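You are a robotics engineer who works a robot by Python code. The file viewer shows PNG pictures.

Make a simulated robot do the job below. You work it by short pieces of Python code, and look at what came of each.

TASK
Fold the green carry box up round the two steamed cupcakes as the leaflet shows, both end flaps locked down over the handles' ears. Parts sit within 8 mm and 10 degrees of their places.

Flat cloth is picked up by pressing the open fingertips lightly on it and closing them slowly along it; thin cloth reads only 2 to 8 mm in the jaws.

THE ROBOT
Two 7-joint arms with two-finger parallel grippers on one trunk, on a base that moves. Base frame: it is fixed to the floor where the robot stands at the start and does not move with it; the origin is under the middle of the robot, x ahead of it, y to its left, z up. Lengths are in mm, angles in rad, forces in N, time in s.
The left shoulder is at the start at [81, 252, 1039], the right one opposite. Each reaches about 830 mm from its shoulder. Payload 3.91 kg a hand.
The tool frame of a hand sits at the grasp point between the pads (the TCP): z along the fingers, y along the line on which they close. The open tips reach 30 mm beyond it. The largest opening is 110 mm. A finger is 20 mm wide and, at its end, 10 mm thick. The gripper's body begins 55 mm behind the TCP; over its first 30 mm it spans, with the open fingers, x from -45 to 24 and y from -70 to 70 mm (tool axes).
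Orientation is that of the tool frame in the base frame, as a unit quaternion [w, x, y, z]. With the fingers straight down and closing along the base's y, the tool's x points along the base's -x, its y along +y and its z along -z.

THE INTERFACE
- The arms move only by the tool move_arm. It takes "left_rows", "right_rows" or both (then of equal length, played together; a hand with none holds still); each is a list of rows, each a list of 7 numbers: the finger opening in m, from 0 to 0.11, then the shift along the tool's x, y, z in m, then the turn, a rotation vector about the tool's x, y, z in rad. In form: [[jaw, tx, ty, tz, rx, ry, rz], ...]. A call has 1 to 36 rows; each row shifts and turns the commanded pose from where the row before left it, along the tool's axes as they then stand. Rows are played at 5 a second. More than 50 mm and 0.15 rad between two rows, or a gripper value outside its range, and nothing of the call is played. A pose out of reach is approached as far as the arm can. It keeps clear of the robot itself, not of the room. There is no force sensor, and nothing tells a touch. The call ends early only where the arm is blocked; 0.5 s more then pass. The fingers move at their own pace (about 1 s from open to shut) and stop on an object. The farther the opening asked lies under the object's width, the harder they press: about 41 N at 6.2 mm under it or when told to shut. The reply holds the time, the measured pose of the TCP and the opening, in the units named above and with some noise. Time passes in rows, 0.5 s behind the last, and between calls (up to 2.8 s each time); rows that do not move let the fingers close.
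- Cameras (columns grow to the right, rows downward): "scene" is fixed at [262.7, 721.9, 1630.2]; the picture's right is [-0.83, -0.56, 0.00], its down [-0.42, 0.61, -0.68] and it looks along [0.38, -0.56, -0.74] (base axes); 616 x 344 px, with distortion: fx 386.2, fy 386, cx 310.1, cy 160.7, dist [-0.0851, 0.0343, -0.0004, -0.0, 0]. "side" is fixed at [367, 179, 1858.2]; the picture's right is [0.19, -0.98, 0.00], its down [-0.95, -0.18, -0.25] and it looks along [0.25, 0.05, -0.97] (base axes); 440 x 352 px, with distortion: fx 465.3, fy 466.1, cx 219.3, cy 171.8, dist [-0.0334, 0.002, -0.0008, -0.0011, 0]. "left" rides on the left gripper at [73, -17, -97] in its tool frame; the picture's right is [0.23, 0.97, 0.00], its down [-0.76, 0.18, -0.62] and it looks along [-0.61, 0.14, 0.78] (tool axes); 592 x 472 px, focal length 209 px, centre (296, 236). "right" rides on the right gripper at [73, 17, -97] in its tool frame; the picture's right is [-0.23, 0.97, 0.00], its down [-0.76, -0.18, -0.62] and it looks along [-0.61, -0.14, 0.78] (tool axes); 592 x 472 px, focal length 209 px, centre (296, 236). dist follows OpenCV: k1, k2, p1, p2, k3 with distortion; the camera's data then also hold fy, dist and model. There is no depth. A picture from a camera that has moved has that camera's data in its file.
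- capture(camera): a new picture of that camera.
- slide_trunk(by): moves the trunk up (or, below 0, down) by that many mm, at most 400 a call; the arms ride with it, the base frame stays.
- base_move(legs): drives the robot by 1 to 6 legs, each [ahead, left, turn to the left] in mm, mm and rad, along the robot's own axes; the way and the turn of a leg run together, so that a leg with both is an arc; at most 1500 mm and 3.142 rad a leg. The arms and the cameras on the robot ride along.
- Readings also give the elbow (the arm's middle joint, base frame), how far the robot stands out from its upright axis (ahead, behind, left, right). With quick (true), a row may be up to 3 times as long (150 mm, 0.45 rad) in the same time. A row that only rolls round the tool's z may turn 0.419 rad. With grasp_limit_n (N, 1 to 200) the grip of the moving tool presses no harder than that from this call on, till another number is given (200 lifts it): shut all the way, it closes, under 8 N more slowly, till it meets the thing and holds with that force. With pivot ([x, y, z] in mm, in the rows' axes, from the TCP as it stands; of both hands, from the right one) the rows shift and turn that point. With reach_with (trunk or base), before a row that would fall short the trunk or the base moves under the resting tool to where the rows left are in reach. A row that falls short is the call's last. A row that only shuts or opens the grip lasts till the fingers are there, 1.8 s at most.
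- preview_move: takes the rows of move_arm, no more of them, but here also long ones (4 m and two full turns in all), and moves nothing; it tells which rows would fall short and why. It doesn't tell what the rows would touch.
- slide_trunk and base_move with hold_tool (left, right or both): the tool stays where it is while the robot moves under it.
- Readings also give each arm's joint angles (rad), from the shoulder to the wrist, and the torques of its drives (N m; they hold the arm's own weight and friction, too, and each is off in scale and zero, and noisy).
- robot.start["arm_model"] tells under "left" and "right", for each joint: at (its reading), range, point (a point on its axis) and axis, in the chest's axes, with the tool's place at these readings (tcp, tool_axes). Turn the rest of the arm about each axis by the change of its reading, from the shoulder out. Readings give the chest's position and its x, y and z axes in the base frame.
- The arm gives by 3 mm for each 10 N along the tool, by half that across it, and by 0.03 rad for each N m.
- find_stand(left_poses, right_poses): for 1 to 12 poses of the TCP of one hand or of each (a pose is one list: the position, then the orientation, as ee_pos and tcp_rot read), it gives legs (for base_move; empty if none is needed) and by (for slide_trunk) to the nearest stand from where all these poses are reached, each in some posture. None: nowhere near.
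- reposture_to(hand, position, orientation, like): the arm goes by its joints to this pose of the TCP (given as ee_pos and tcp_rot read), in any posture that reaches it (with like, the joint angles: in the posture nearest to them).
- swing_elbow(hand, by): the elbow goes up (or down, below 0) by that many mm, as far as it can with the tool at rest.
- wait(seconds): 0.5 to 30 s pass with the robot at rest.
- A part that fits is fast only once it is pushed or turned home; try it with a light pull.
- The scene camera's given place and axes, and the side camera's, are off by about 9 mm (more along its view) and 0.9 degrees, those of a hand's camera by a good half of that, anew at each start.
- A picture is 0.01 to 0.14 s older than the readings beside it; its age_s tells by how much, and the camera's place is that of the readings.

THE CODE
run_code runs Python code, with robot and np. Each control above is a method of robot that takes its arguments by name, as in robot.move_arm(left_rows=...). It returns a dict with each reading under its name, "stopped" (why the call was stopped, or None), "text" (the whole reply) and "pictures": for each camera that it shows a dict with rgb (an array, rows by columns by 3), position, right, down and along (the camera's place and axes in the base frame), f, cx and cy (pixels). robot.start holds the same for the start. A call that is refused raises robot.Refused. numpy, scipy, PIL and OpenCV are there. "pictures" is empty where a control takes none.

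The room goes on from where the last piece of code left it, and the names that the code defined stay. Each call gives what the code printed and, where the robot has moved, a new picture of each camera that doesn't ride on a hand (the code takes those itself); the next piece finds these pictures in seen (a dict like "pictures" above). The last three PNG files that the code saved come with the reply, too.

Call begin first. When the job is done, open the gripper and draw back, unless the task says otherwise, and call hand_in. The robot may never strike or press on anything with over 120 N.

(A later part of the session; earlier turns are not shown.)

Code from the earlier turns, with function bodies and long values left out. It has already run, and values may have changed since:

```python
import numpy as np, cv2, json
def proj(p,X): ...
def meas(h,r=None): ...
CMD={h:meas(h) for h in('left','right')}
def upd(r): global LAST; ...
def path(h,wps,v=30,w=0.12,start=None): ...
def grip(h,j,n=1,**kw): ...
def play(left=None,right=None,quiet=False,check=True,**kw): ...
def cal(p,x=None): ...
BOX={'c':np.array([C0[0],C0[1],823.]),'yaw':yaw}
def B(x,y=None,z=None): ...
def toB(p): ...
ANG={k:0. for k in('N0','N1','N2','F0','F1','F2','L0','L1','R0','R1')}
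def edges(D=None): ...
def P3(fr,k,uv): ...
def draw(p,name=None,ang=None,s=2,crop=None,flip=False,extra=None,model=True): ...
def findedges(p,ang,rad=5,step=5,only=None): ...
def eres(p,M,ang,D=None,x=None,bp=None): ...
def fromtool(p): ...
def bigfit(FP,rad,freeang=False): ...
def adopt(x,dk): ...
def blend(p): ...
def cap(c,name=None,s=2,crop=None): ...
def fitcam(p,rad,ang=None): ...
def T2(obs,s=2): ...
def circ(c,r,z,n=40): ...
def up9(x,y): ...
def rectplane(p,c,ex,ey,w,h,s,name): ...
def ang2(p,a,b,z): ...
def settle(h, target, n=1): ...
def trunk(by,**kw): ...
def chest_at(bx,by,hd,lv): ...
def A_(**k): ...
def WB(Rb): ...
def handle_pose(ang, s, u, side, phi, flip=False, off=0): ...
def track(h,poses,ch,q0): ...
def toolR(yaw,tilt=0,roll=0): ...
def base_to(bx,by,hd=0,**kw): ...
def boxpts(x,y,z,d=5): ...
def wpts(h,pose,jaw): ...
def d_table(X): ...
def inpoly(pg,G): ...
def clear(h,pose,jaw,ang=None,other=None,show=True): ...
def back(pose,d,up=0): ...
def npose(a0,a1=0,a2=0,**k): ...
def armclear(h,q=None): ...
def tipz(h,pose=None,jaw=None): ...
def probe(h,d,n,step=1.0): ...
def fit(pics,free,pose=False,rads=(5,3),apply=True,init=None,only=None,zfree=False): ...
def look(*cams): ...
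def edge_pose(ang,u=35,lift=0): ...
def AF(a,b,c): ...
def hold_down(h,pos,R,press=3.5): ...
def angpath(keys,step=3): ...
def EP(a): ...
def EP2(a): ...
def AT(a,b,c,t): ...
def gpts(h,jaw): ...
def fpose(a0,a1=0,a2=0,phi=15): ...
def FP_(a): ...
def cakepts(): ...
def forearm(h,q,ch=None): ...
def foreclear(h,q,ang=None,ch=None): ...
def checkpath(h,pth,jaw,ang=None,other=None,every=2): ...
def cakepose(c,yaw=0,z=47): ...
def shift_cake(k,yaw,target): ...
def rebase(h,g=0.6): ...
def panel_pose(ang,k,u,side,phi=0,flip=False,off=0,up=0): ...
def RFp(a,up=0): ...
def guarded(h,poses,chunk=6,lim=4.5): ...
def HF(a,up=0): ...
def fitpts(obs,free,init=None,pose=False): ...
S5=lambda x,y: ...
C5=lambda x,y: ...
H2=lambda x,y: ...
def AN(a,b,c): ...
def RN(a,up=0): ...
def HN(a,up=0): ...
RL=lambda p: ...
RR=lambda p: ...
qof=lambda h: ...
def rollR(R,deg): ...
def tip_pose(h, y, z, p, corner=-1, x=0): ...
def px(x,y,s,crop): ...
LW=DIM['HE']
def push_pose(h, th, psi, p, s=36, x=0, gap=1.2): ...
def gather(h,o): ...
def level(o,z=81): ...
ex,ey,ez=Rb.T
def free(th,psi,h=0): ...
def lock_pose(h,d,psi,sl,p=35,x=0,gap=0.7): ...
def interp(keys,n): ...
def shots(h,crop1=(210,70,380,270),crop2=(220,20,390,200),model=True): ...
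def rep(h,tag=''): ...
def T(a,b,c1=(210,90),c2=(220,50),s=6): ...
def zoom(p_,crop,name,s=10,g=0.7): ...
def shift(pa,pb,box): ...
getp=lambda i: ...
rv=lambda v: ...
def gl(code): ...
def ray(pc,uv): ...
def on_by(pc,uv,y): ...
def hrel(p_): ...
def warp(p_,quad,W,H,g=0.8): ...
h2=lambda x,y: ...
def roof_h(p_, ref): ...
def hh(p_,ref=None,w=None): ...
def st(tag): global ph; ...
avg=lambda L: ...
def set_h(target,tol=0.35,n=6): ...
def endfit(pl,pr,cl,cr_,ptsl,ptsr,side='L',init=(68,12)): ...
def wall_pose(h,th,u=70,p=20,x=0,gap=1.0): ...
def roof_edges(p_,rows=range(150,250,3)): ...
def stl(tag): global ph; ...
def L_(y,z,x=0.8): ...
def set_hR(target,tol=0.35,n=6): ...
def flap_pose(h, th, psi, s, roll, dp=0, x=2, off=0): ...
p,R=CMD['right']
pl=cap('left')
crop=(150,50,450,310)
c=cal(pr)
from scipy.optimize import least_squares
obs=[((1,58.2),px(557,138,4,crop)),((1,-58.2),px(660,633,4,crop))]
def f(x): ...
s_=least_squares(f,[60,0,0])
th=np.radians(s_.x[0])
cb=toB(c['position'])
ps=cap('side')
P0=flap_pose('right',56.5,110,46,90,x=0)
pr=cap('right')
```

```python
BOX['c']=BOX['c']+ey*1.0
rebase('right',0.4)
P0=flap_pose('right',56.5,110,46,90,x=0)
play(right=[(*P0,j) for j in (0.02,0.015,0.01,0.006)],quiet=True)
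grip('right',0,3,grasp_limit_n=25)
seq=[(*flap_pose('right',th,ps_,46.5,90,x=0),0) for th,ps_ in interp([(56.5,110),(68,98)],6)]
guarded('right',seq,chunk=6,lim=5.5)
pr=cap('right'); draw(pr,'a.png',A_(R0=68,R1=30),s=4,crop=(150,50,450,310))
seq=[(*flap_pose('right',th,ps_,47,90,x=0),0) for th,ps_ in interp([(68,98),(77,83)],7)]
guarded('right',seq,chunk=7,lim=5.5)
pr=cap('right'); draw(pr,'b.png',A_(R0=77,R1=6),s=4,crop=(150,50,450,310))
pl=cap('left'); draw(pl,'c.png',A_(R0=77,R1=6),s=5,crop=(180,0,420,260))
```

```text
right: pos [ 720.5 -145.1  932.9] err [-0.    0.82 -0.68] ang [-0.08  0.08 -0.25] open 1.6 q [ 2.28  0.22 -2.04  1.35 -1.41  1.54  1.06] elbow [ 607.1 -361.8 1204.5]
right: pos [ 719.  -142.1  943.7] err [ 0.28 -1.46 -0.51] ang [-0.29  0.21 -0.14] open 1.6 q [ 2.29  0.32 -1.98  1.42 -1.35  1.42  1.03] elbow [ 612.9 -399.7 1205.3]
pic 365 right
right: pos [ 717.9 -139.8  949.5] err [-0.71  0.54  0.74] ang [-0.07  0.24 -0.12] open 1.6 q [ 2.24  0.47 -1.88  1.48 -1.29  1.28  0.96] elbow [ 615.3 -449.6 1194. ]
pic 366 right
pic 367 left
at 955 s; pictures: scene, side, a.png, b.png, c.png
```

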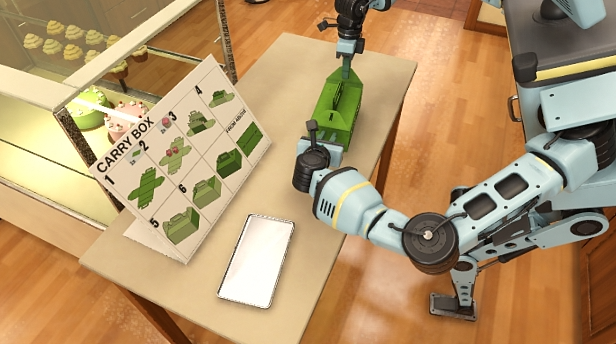

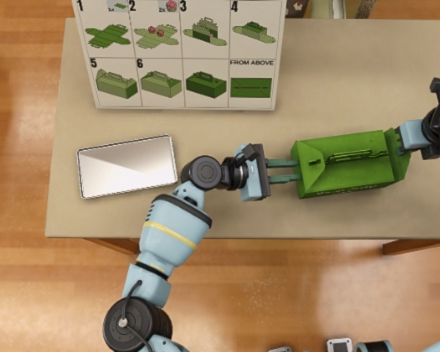

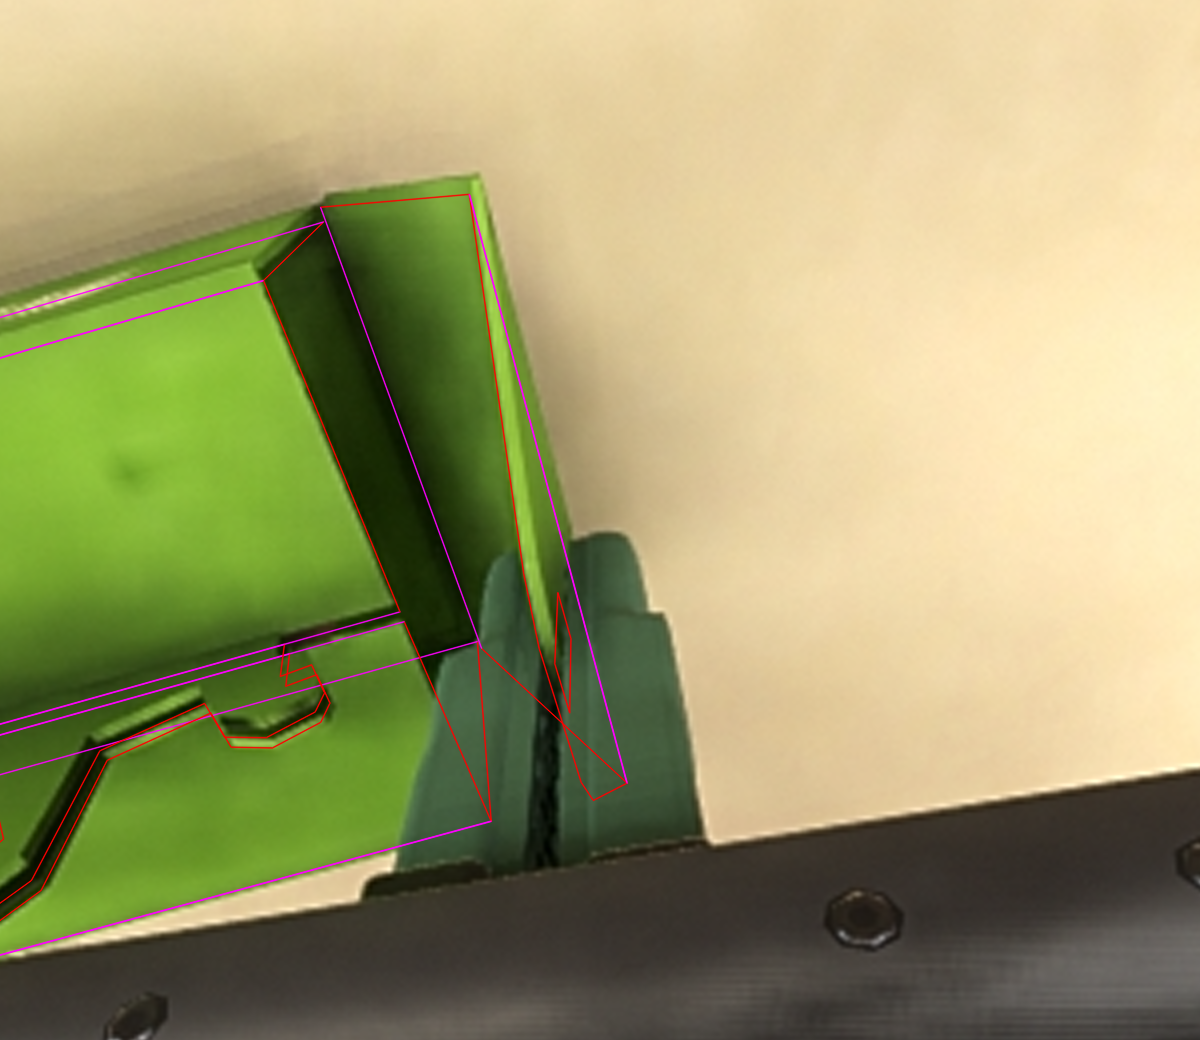

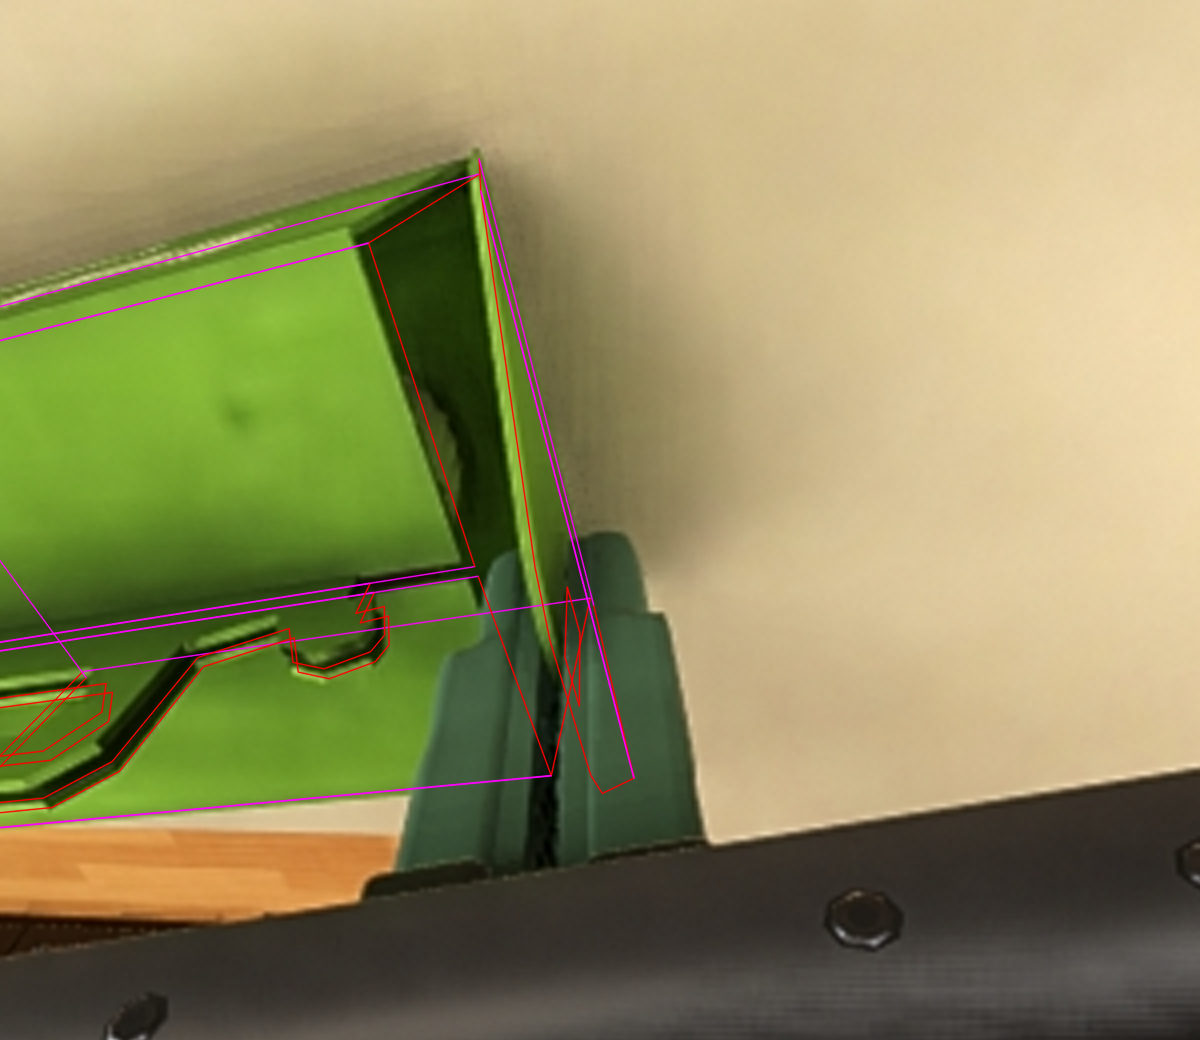

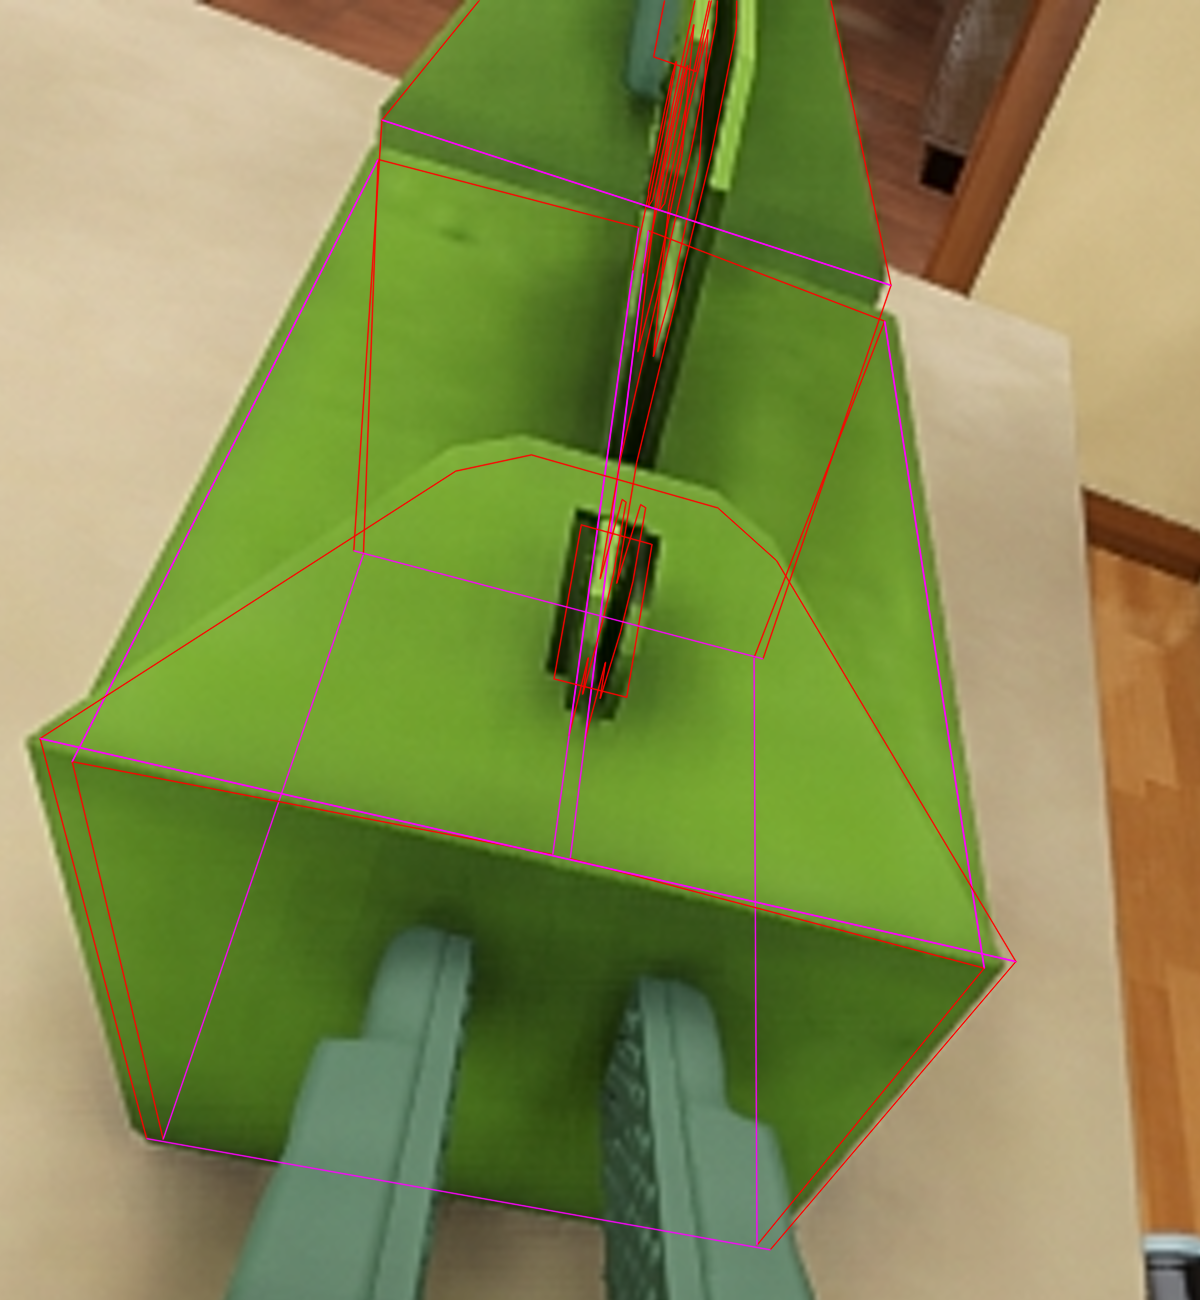

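```python
P=flap_pose('right',77,83,45,90,x=0)
play(right=[(*P,0)]*2,quiet=True)
upd(robot.wait(seconds=2))
seq=[(*flap_pose('right',th,ps_,45,90,x=0),0) for th,ps_ in interp([(77,83),(70,92)],4)]
play(right=seq)
P=flap_pose('right',70,92,45,90,x=0)
play(right=[(*P,j) for j in (0.006,0.012,0.02,0.03,0.04)],quiet=True,grasp_limit_n=30)
play(right=path('right',[(P[0]+ez*55,P[1],0.04)],v=10))
pr=cap('right'); draw(pr,'b.png',A_(R0=62,R1=30),s=4,crop=(150,50,450,310))
pl=cap('left'); draw(pl,'c.png',A_(R0=62,R1=30),s=5,crop=(180,0,420,260))
```

```text
right: pos [ 718.8 -140.8  944.6] err [-0.61  1.9   0.42] ang [-0.1   0.08 -0.17] open 1.6 q [ 2.27  0.39 -1.93  1.45 -1.34  1.36  1.01] elbow [ 611.3 -421.7 1199.2]
right: pos [ 719.2 -140.9  998.5] err [-0.21  1.8  -0.68] ang [-0.12  0.19 -0.17] open 40.4 q [ 2.34  0.39 -1.88  1.44 -1.28  1.46  0.99] elbow [ 610.2 -424.5 1224.1]
pic 368 right
pic 369 left
at 962 s; pictures: scene, side, b.png, c.png
```

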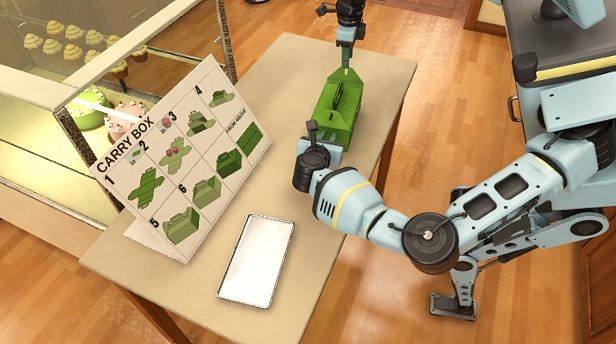

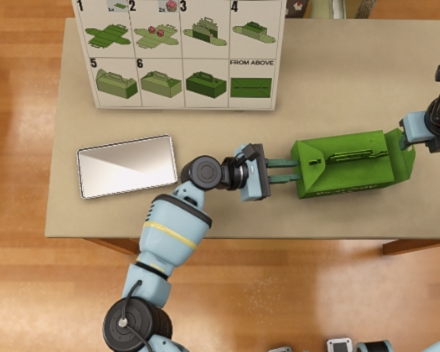

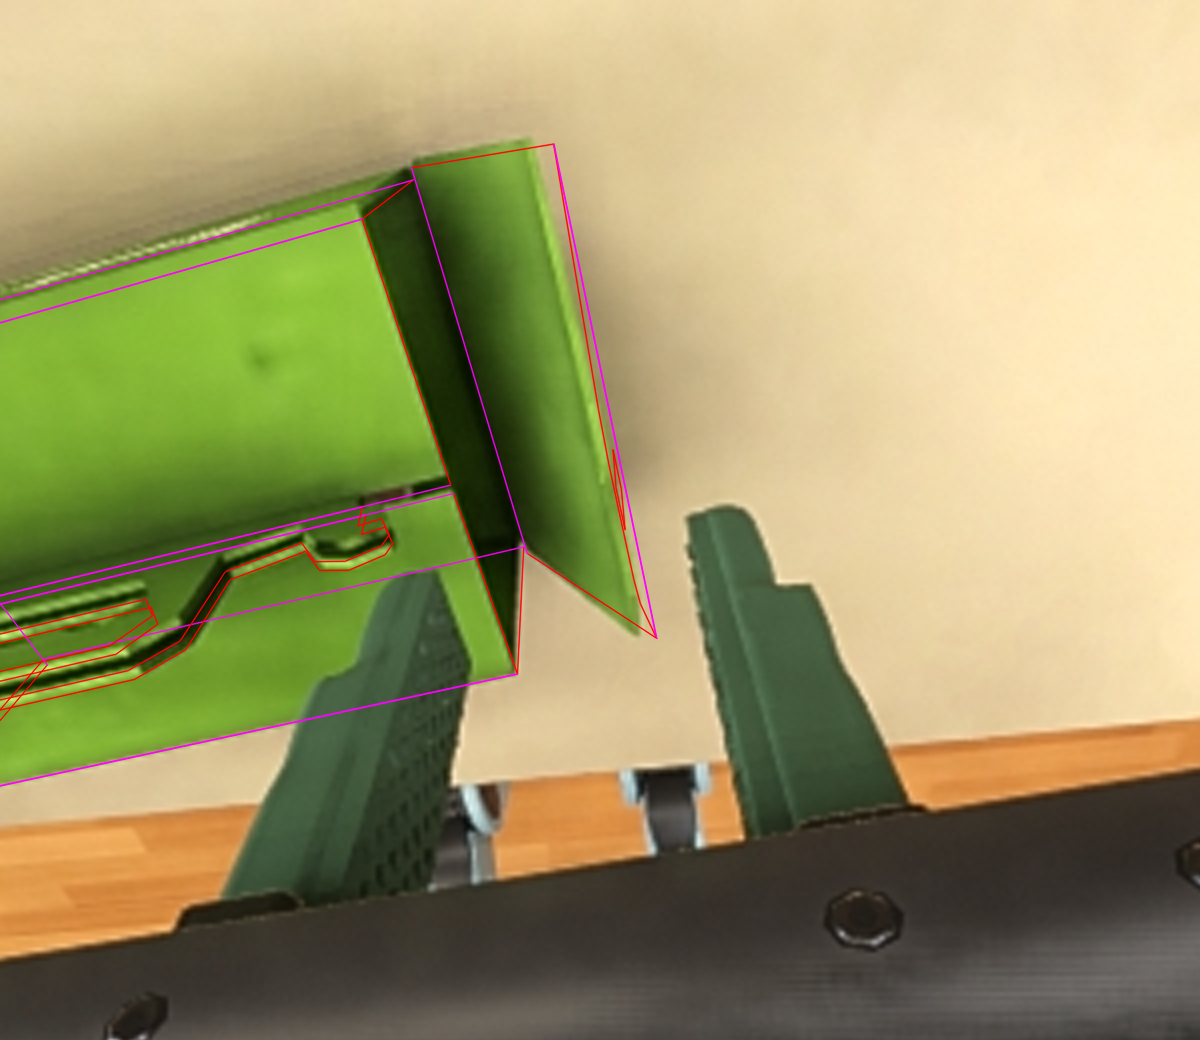

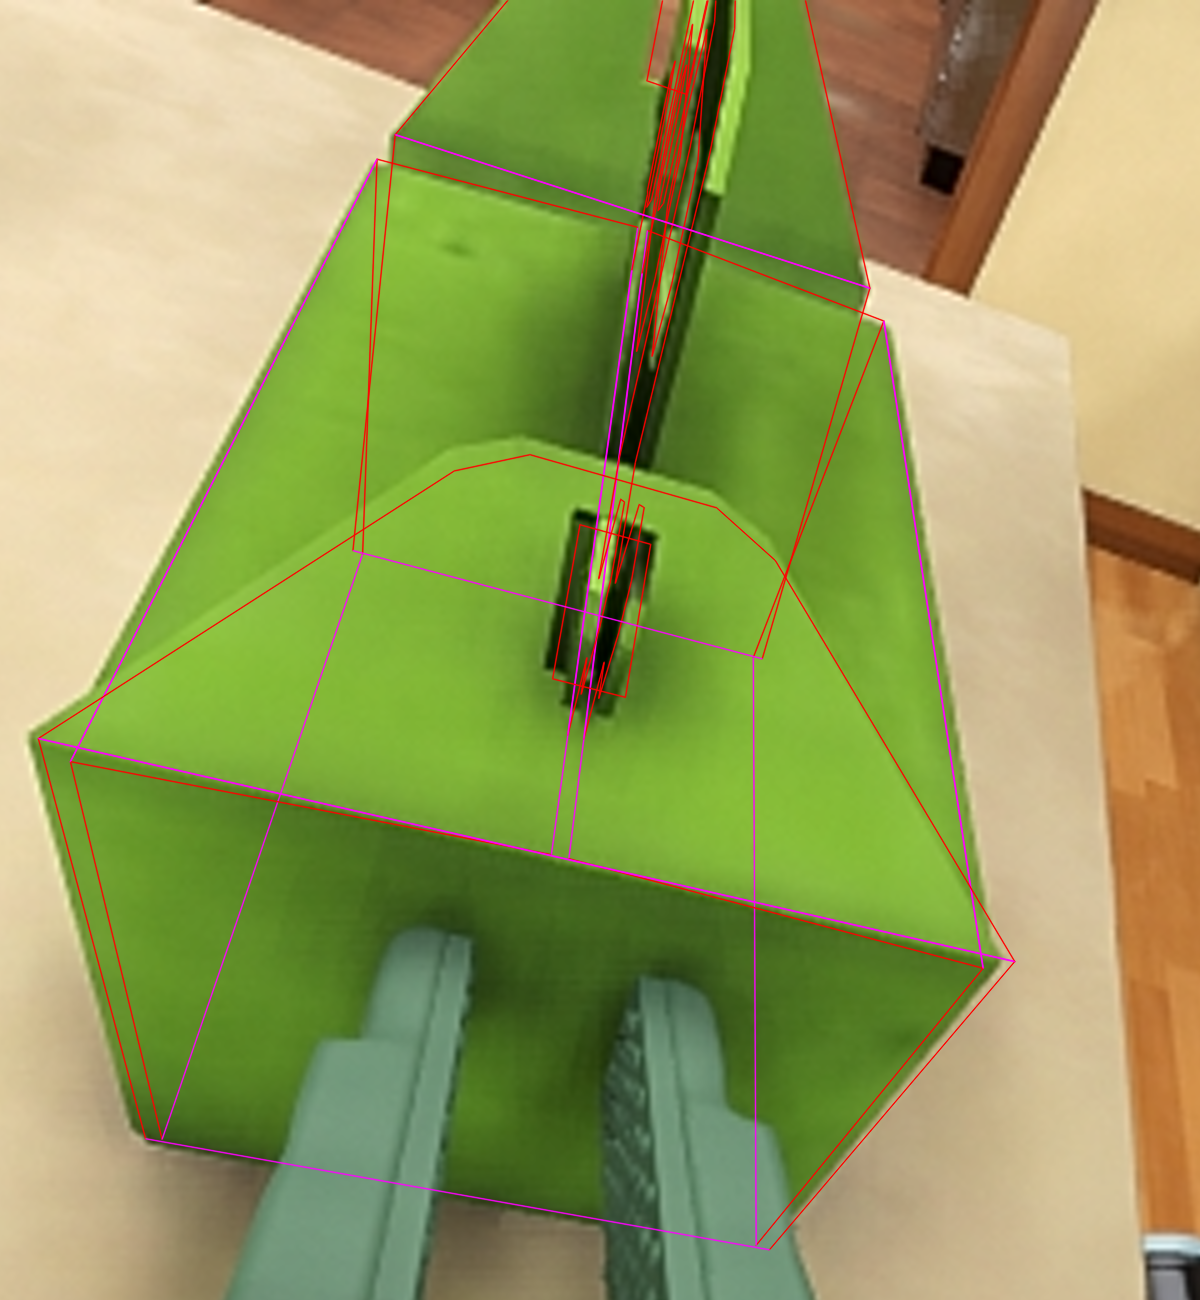

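```python
ANG.update(R0=65,R1=25)
play(right=path('right',[(B(0,-160,205),rollR(RR(80),80),0.016),(B(0,-200,190),RR(45),0.016),(B(0,-200,150),RR(25),0.016)],v=15,w=0.12))
play(left=path('left',[(B(0,145,78),RL(20),0.02),(B(0,160,120),RL(25),0.03),(B(0,120,185),RL(40),0.03),(B(0,48,180),RL(45),0.03)],v=15))
play(left=path('left',[(B(0,8,129),RL(45),0.03)],v=8))
pl=cap('left');pr=cap('right')
draw(pl,'a.png',ANG,s=6,crop=(200,40,400,290));draw(pr,'b.png',ANG,s=6,crop=(200,30,400,270))
```

```text
right: pos [ 743.8 -215.8  972.1] err [-0.61  0.74  1.51] ang [ 0.04 -0.15  0.02] open 16.6 q [ 1.68  0.91 -1.28  1.45 -0.69  1.09 -1.37] elbow [ 570.5 -590.2 1064.4]
left: pos [664.1  17.8 999.7] err [-0.8  -0.56 -0.89] ang [ 0.05 -0.34  0.03] open 29.4 q [ 1.93  0.57 -1.41  1.51  1.98 -1.05  2.37] elbow [ 346.   294.2 1108.7]
left: pos [675.3 -19.2 948.7] err [-2.42  0.33 -0.89] ang [-0.11 -0.28 -0.19] open 29.4 q [ 1.86  0.48 -1.47  1.46  1.93 -0.95  2.37] elbow [ 368.   270.3 1087.3]
pic 370 left
pic 371 right
at 973 s; pictures: scene, side, a.png, b.png
```

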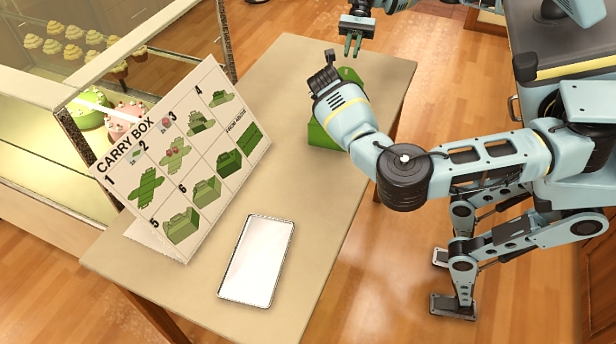

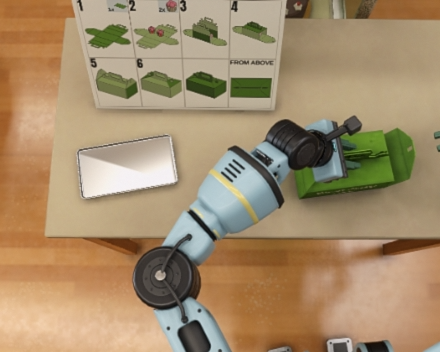

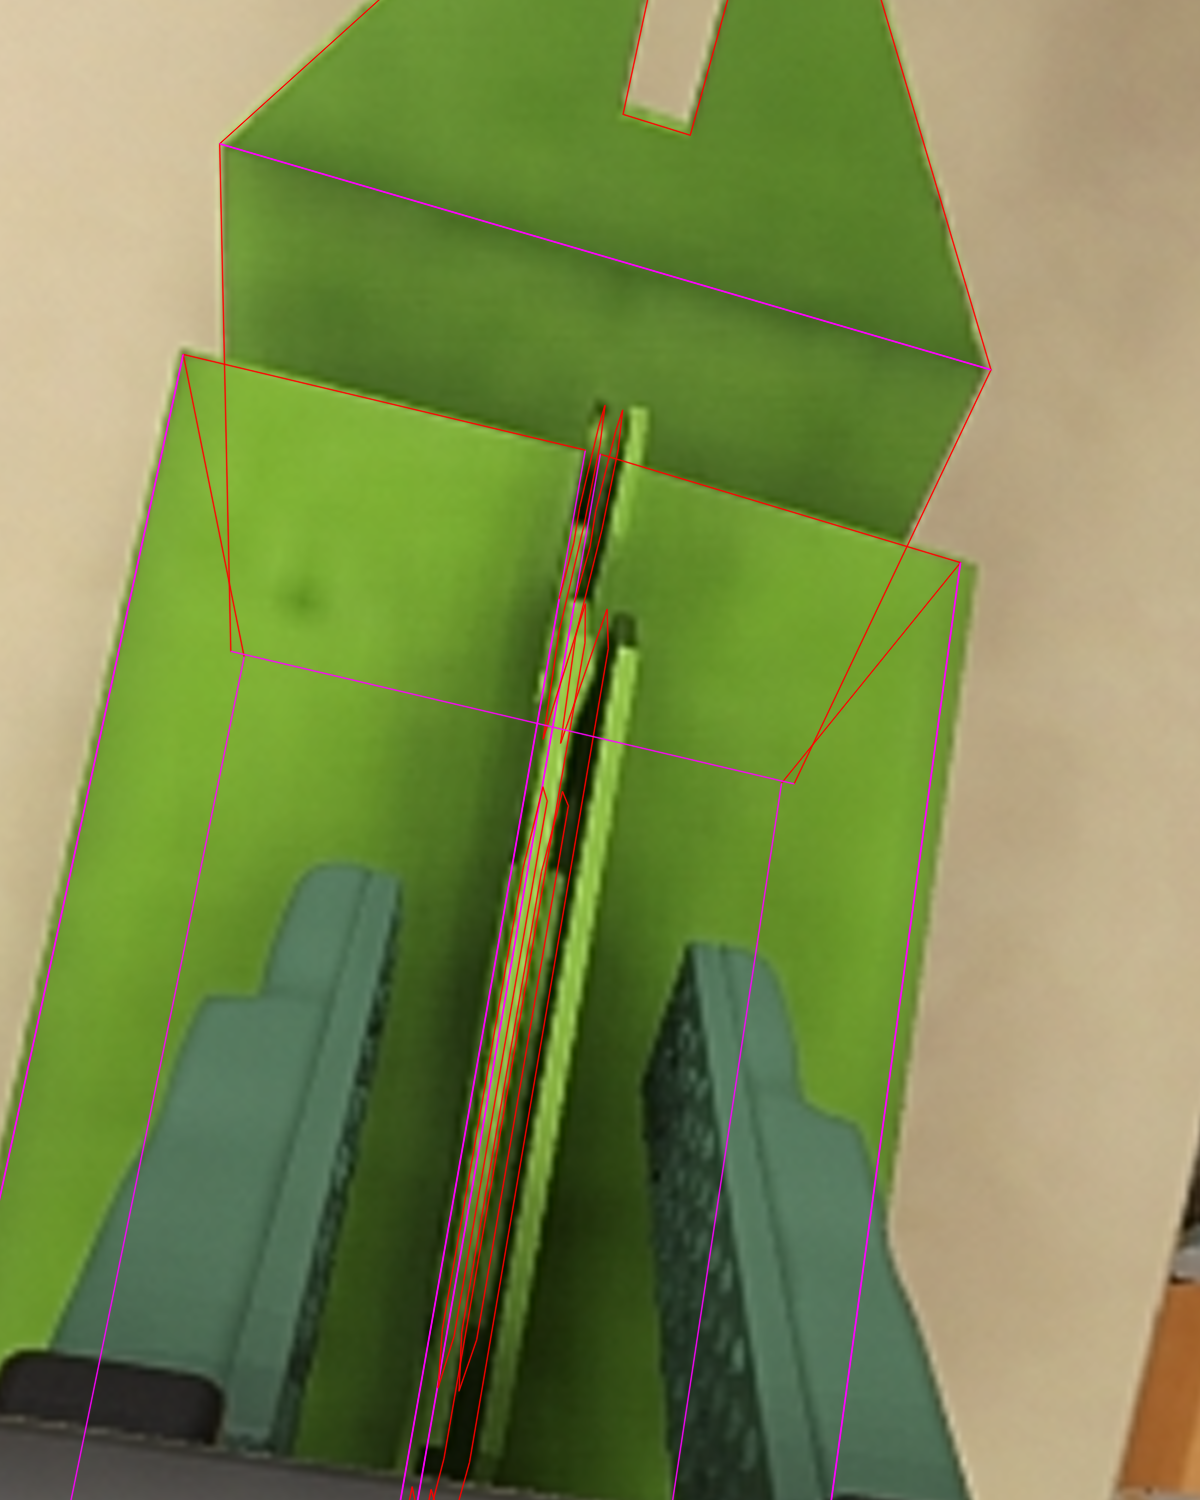

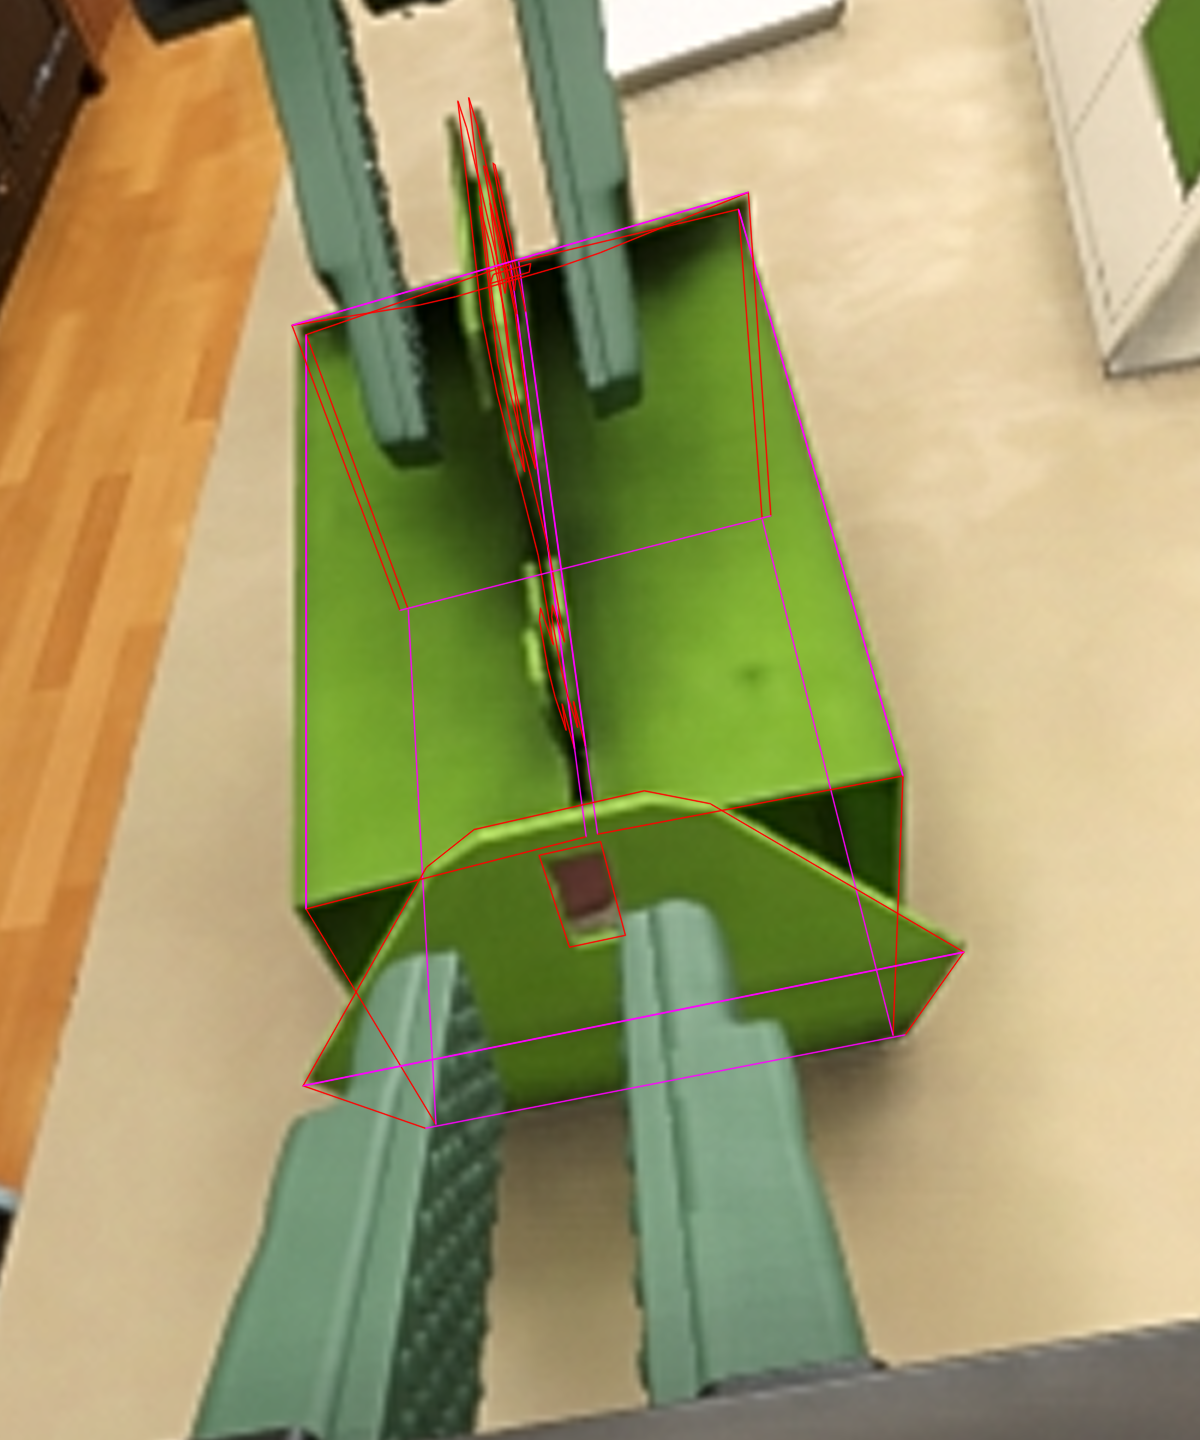

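```python
rebase('left',0.8)
play(left=[(B(0,8,129),RL(45),0.03)]*2)
print(toB(meas('left')[0]))
play(left=[(B(0,8,129),RL(45),j) for j in (0.024,0.018,0.013,0.009,0.006)],quiet=True)
grip('left',0,3,grasp_limit_n=30)
HZ=(CMD['left'][0].copy(),CMD['left'][1])
print(toB(meas('left')[0]))
pb=cap('left'); pbc=cal(pb); cz=toB(pbc['position'])[2]-81; cxb=toB(pbc['position'])[0]; m0=roof_h(pb,pbc); w0=abs(m0[0]-m0[1]); print(m0,w0,cz)
pr=cap('right')
draw(pb,'a.png',ANG,s=6,crop=(200,10,400,250));draw(pr,'b.png',ANG,s=6,crop=(200,30,400,270))
```

```text
left: pos [677.2 -18.5 949.3] err [-0.52  1.03 -0.29] ang [-0.11 -0.28 -0.19] open 29.4 q [ 1.86  0.47 -1.46  1.45  1.93 -0.95  2.37] elbow [ 372.   265.9 1084.8]
[ -0.16   9.14 128.71]
left: pos [679.6 -19.6 949. ] err [ 1.88 -0.07 -0.59] ang [ 0.26 -0.05  0.02] open 3.6 q [ 1.86  0.47 -1.47  1.45  1.93 -0.96  2.37] elbow [ 371.7  267.  1084.2]
[  1.76   7.33 128.41]
pic 372 left
[np.float64(58.28196337254371), np.float64(-53.96660331956554)] 112.24856669210925 162.78933476343752
pic 373 right
at 977 s; pictures: scene, side, a.png, b.png
```

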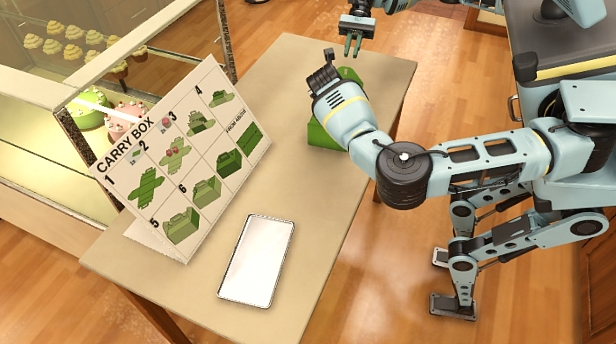

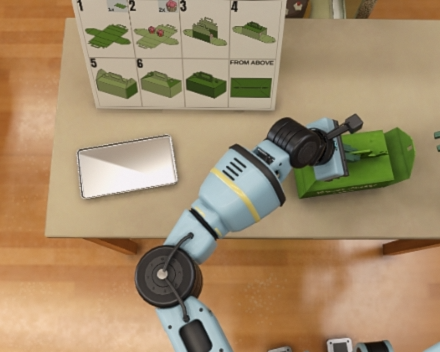

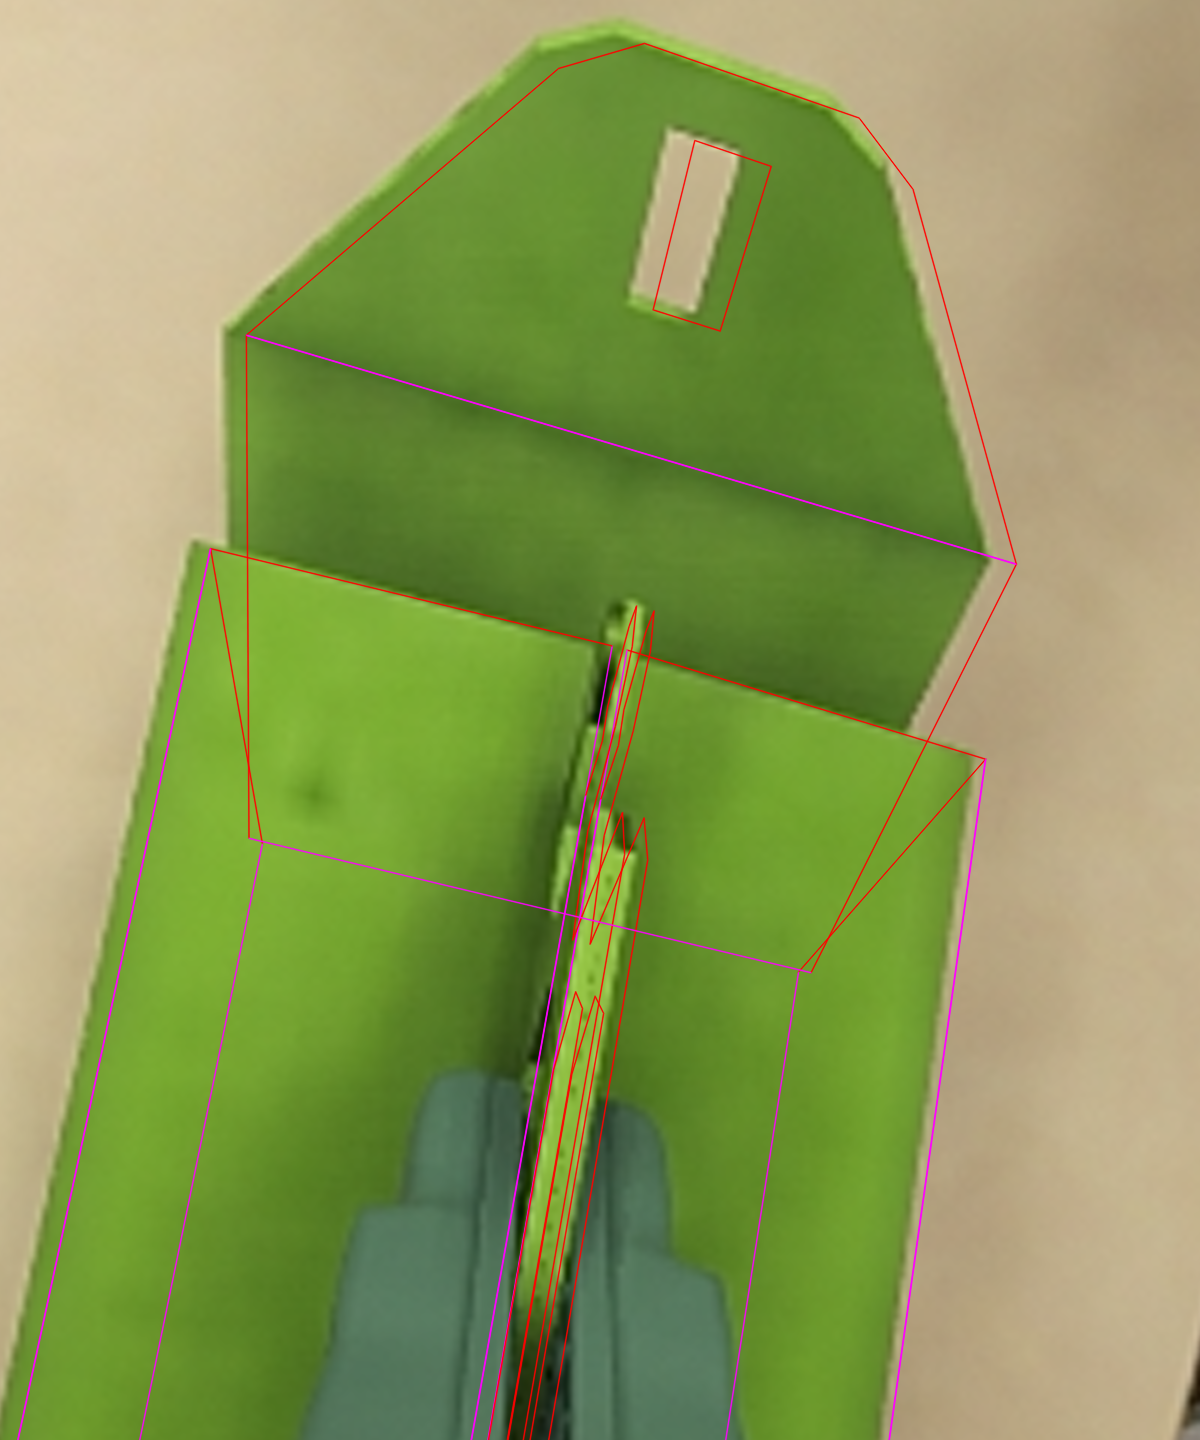

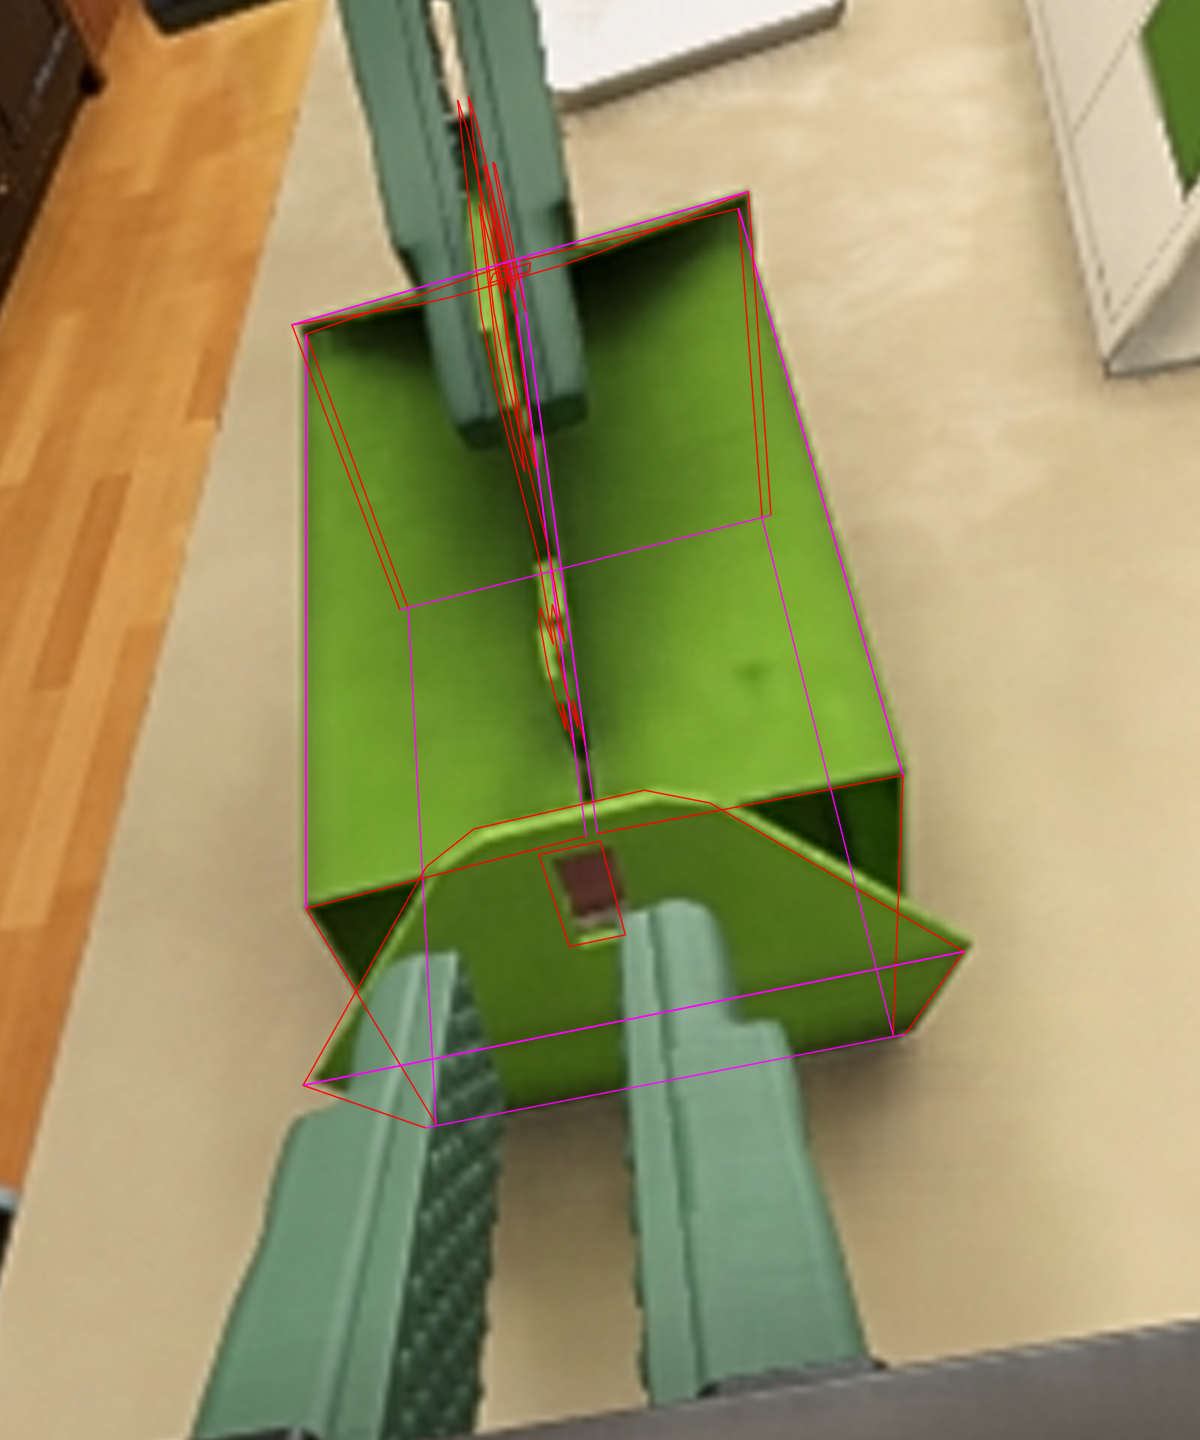

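```python
rebase('right',0.6)
X0=0.3
st0=lock_pose('right',48,86,12,x=X0)
print(toB(st0[0]),clear('right',st0,0.016,ANG))
play(right=path('right',[(B(X0,-190,118),RR(35),0.016),(*st0,0.016)],v=15))
rebase('right',0.5)
keys=[(48,86,12),(24,102,12),(0.5,119,14)]
guarded('right',[(*lock_pose('right',*k,x=X0),0.016) for k in interp(keys,6)],chunk=6)
pw=cap('right');ph=cap('left'); print('h',hh(ph))
a=A_(R0=89.7,R1=30); draw(pw,'w.png',a,s=6,crop=(210,90,400,290)); draw(ph,'h.png',a,s=6,crop=(220,30,390,220))
```

```text
{'tabF': 83, 'tabB': 103, 'leaf': 311, 'cake': 88, 'F:R1': 13}
[   0.3  -173.34  106.71] {'tabF': 82.59963461032838, 'tabB': 102.68331015005252, 'leaf': np.float64(311.174846181567), 'cake': np.float64(87.84324483286393), 'F:R1': np.float64(12.703541865182812)}
right: pos [ 735.2 -191.9  928.5] err [-0.94 -0.7   1.2 ] ang [-0.05  0.12  0.08] open 16.6 q [ 1.73  0.85 -1.41  1.47 -0.86  1.02 -1.26] elbow [ 582.2 -567.1 1072. ]
right: pos [ 715.7 -132.2  943. ] err [-0.13 -1.01 -0.25] ang [-0.05  0.12  0.08] open 16.6 q [ 1.8   0.75 -1.47  1.51 -0.9   0.92 -1.12] elbow [ 601.1 -537.  1079.5]
pic 374 right
pic 375 left
h (np.float64(-0.05), np.float64(-0.04))
at 981 s; pictures: scene, side, w.png, h.png
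```

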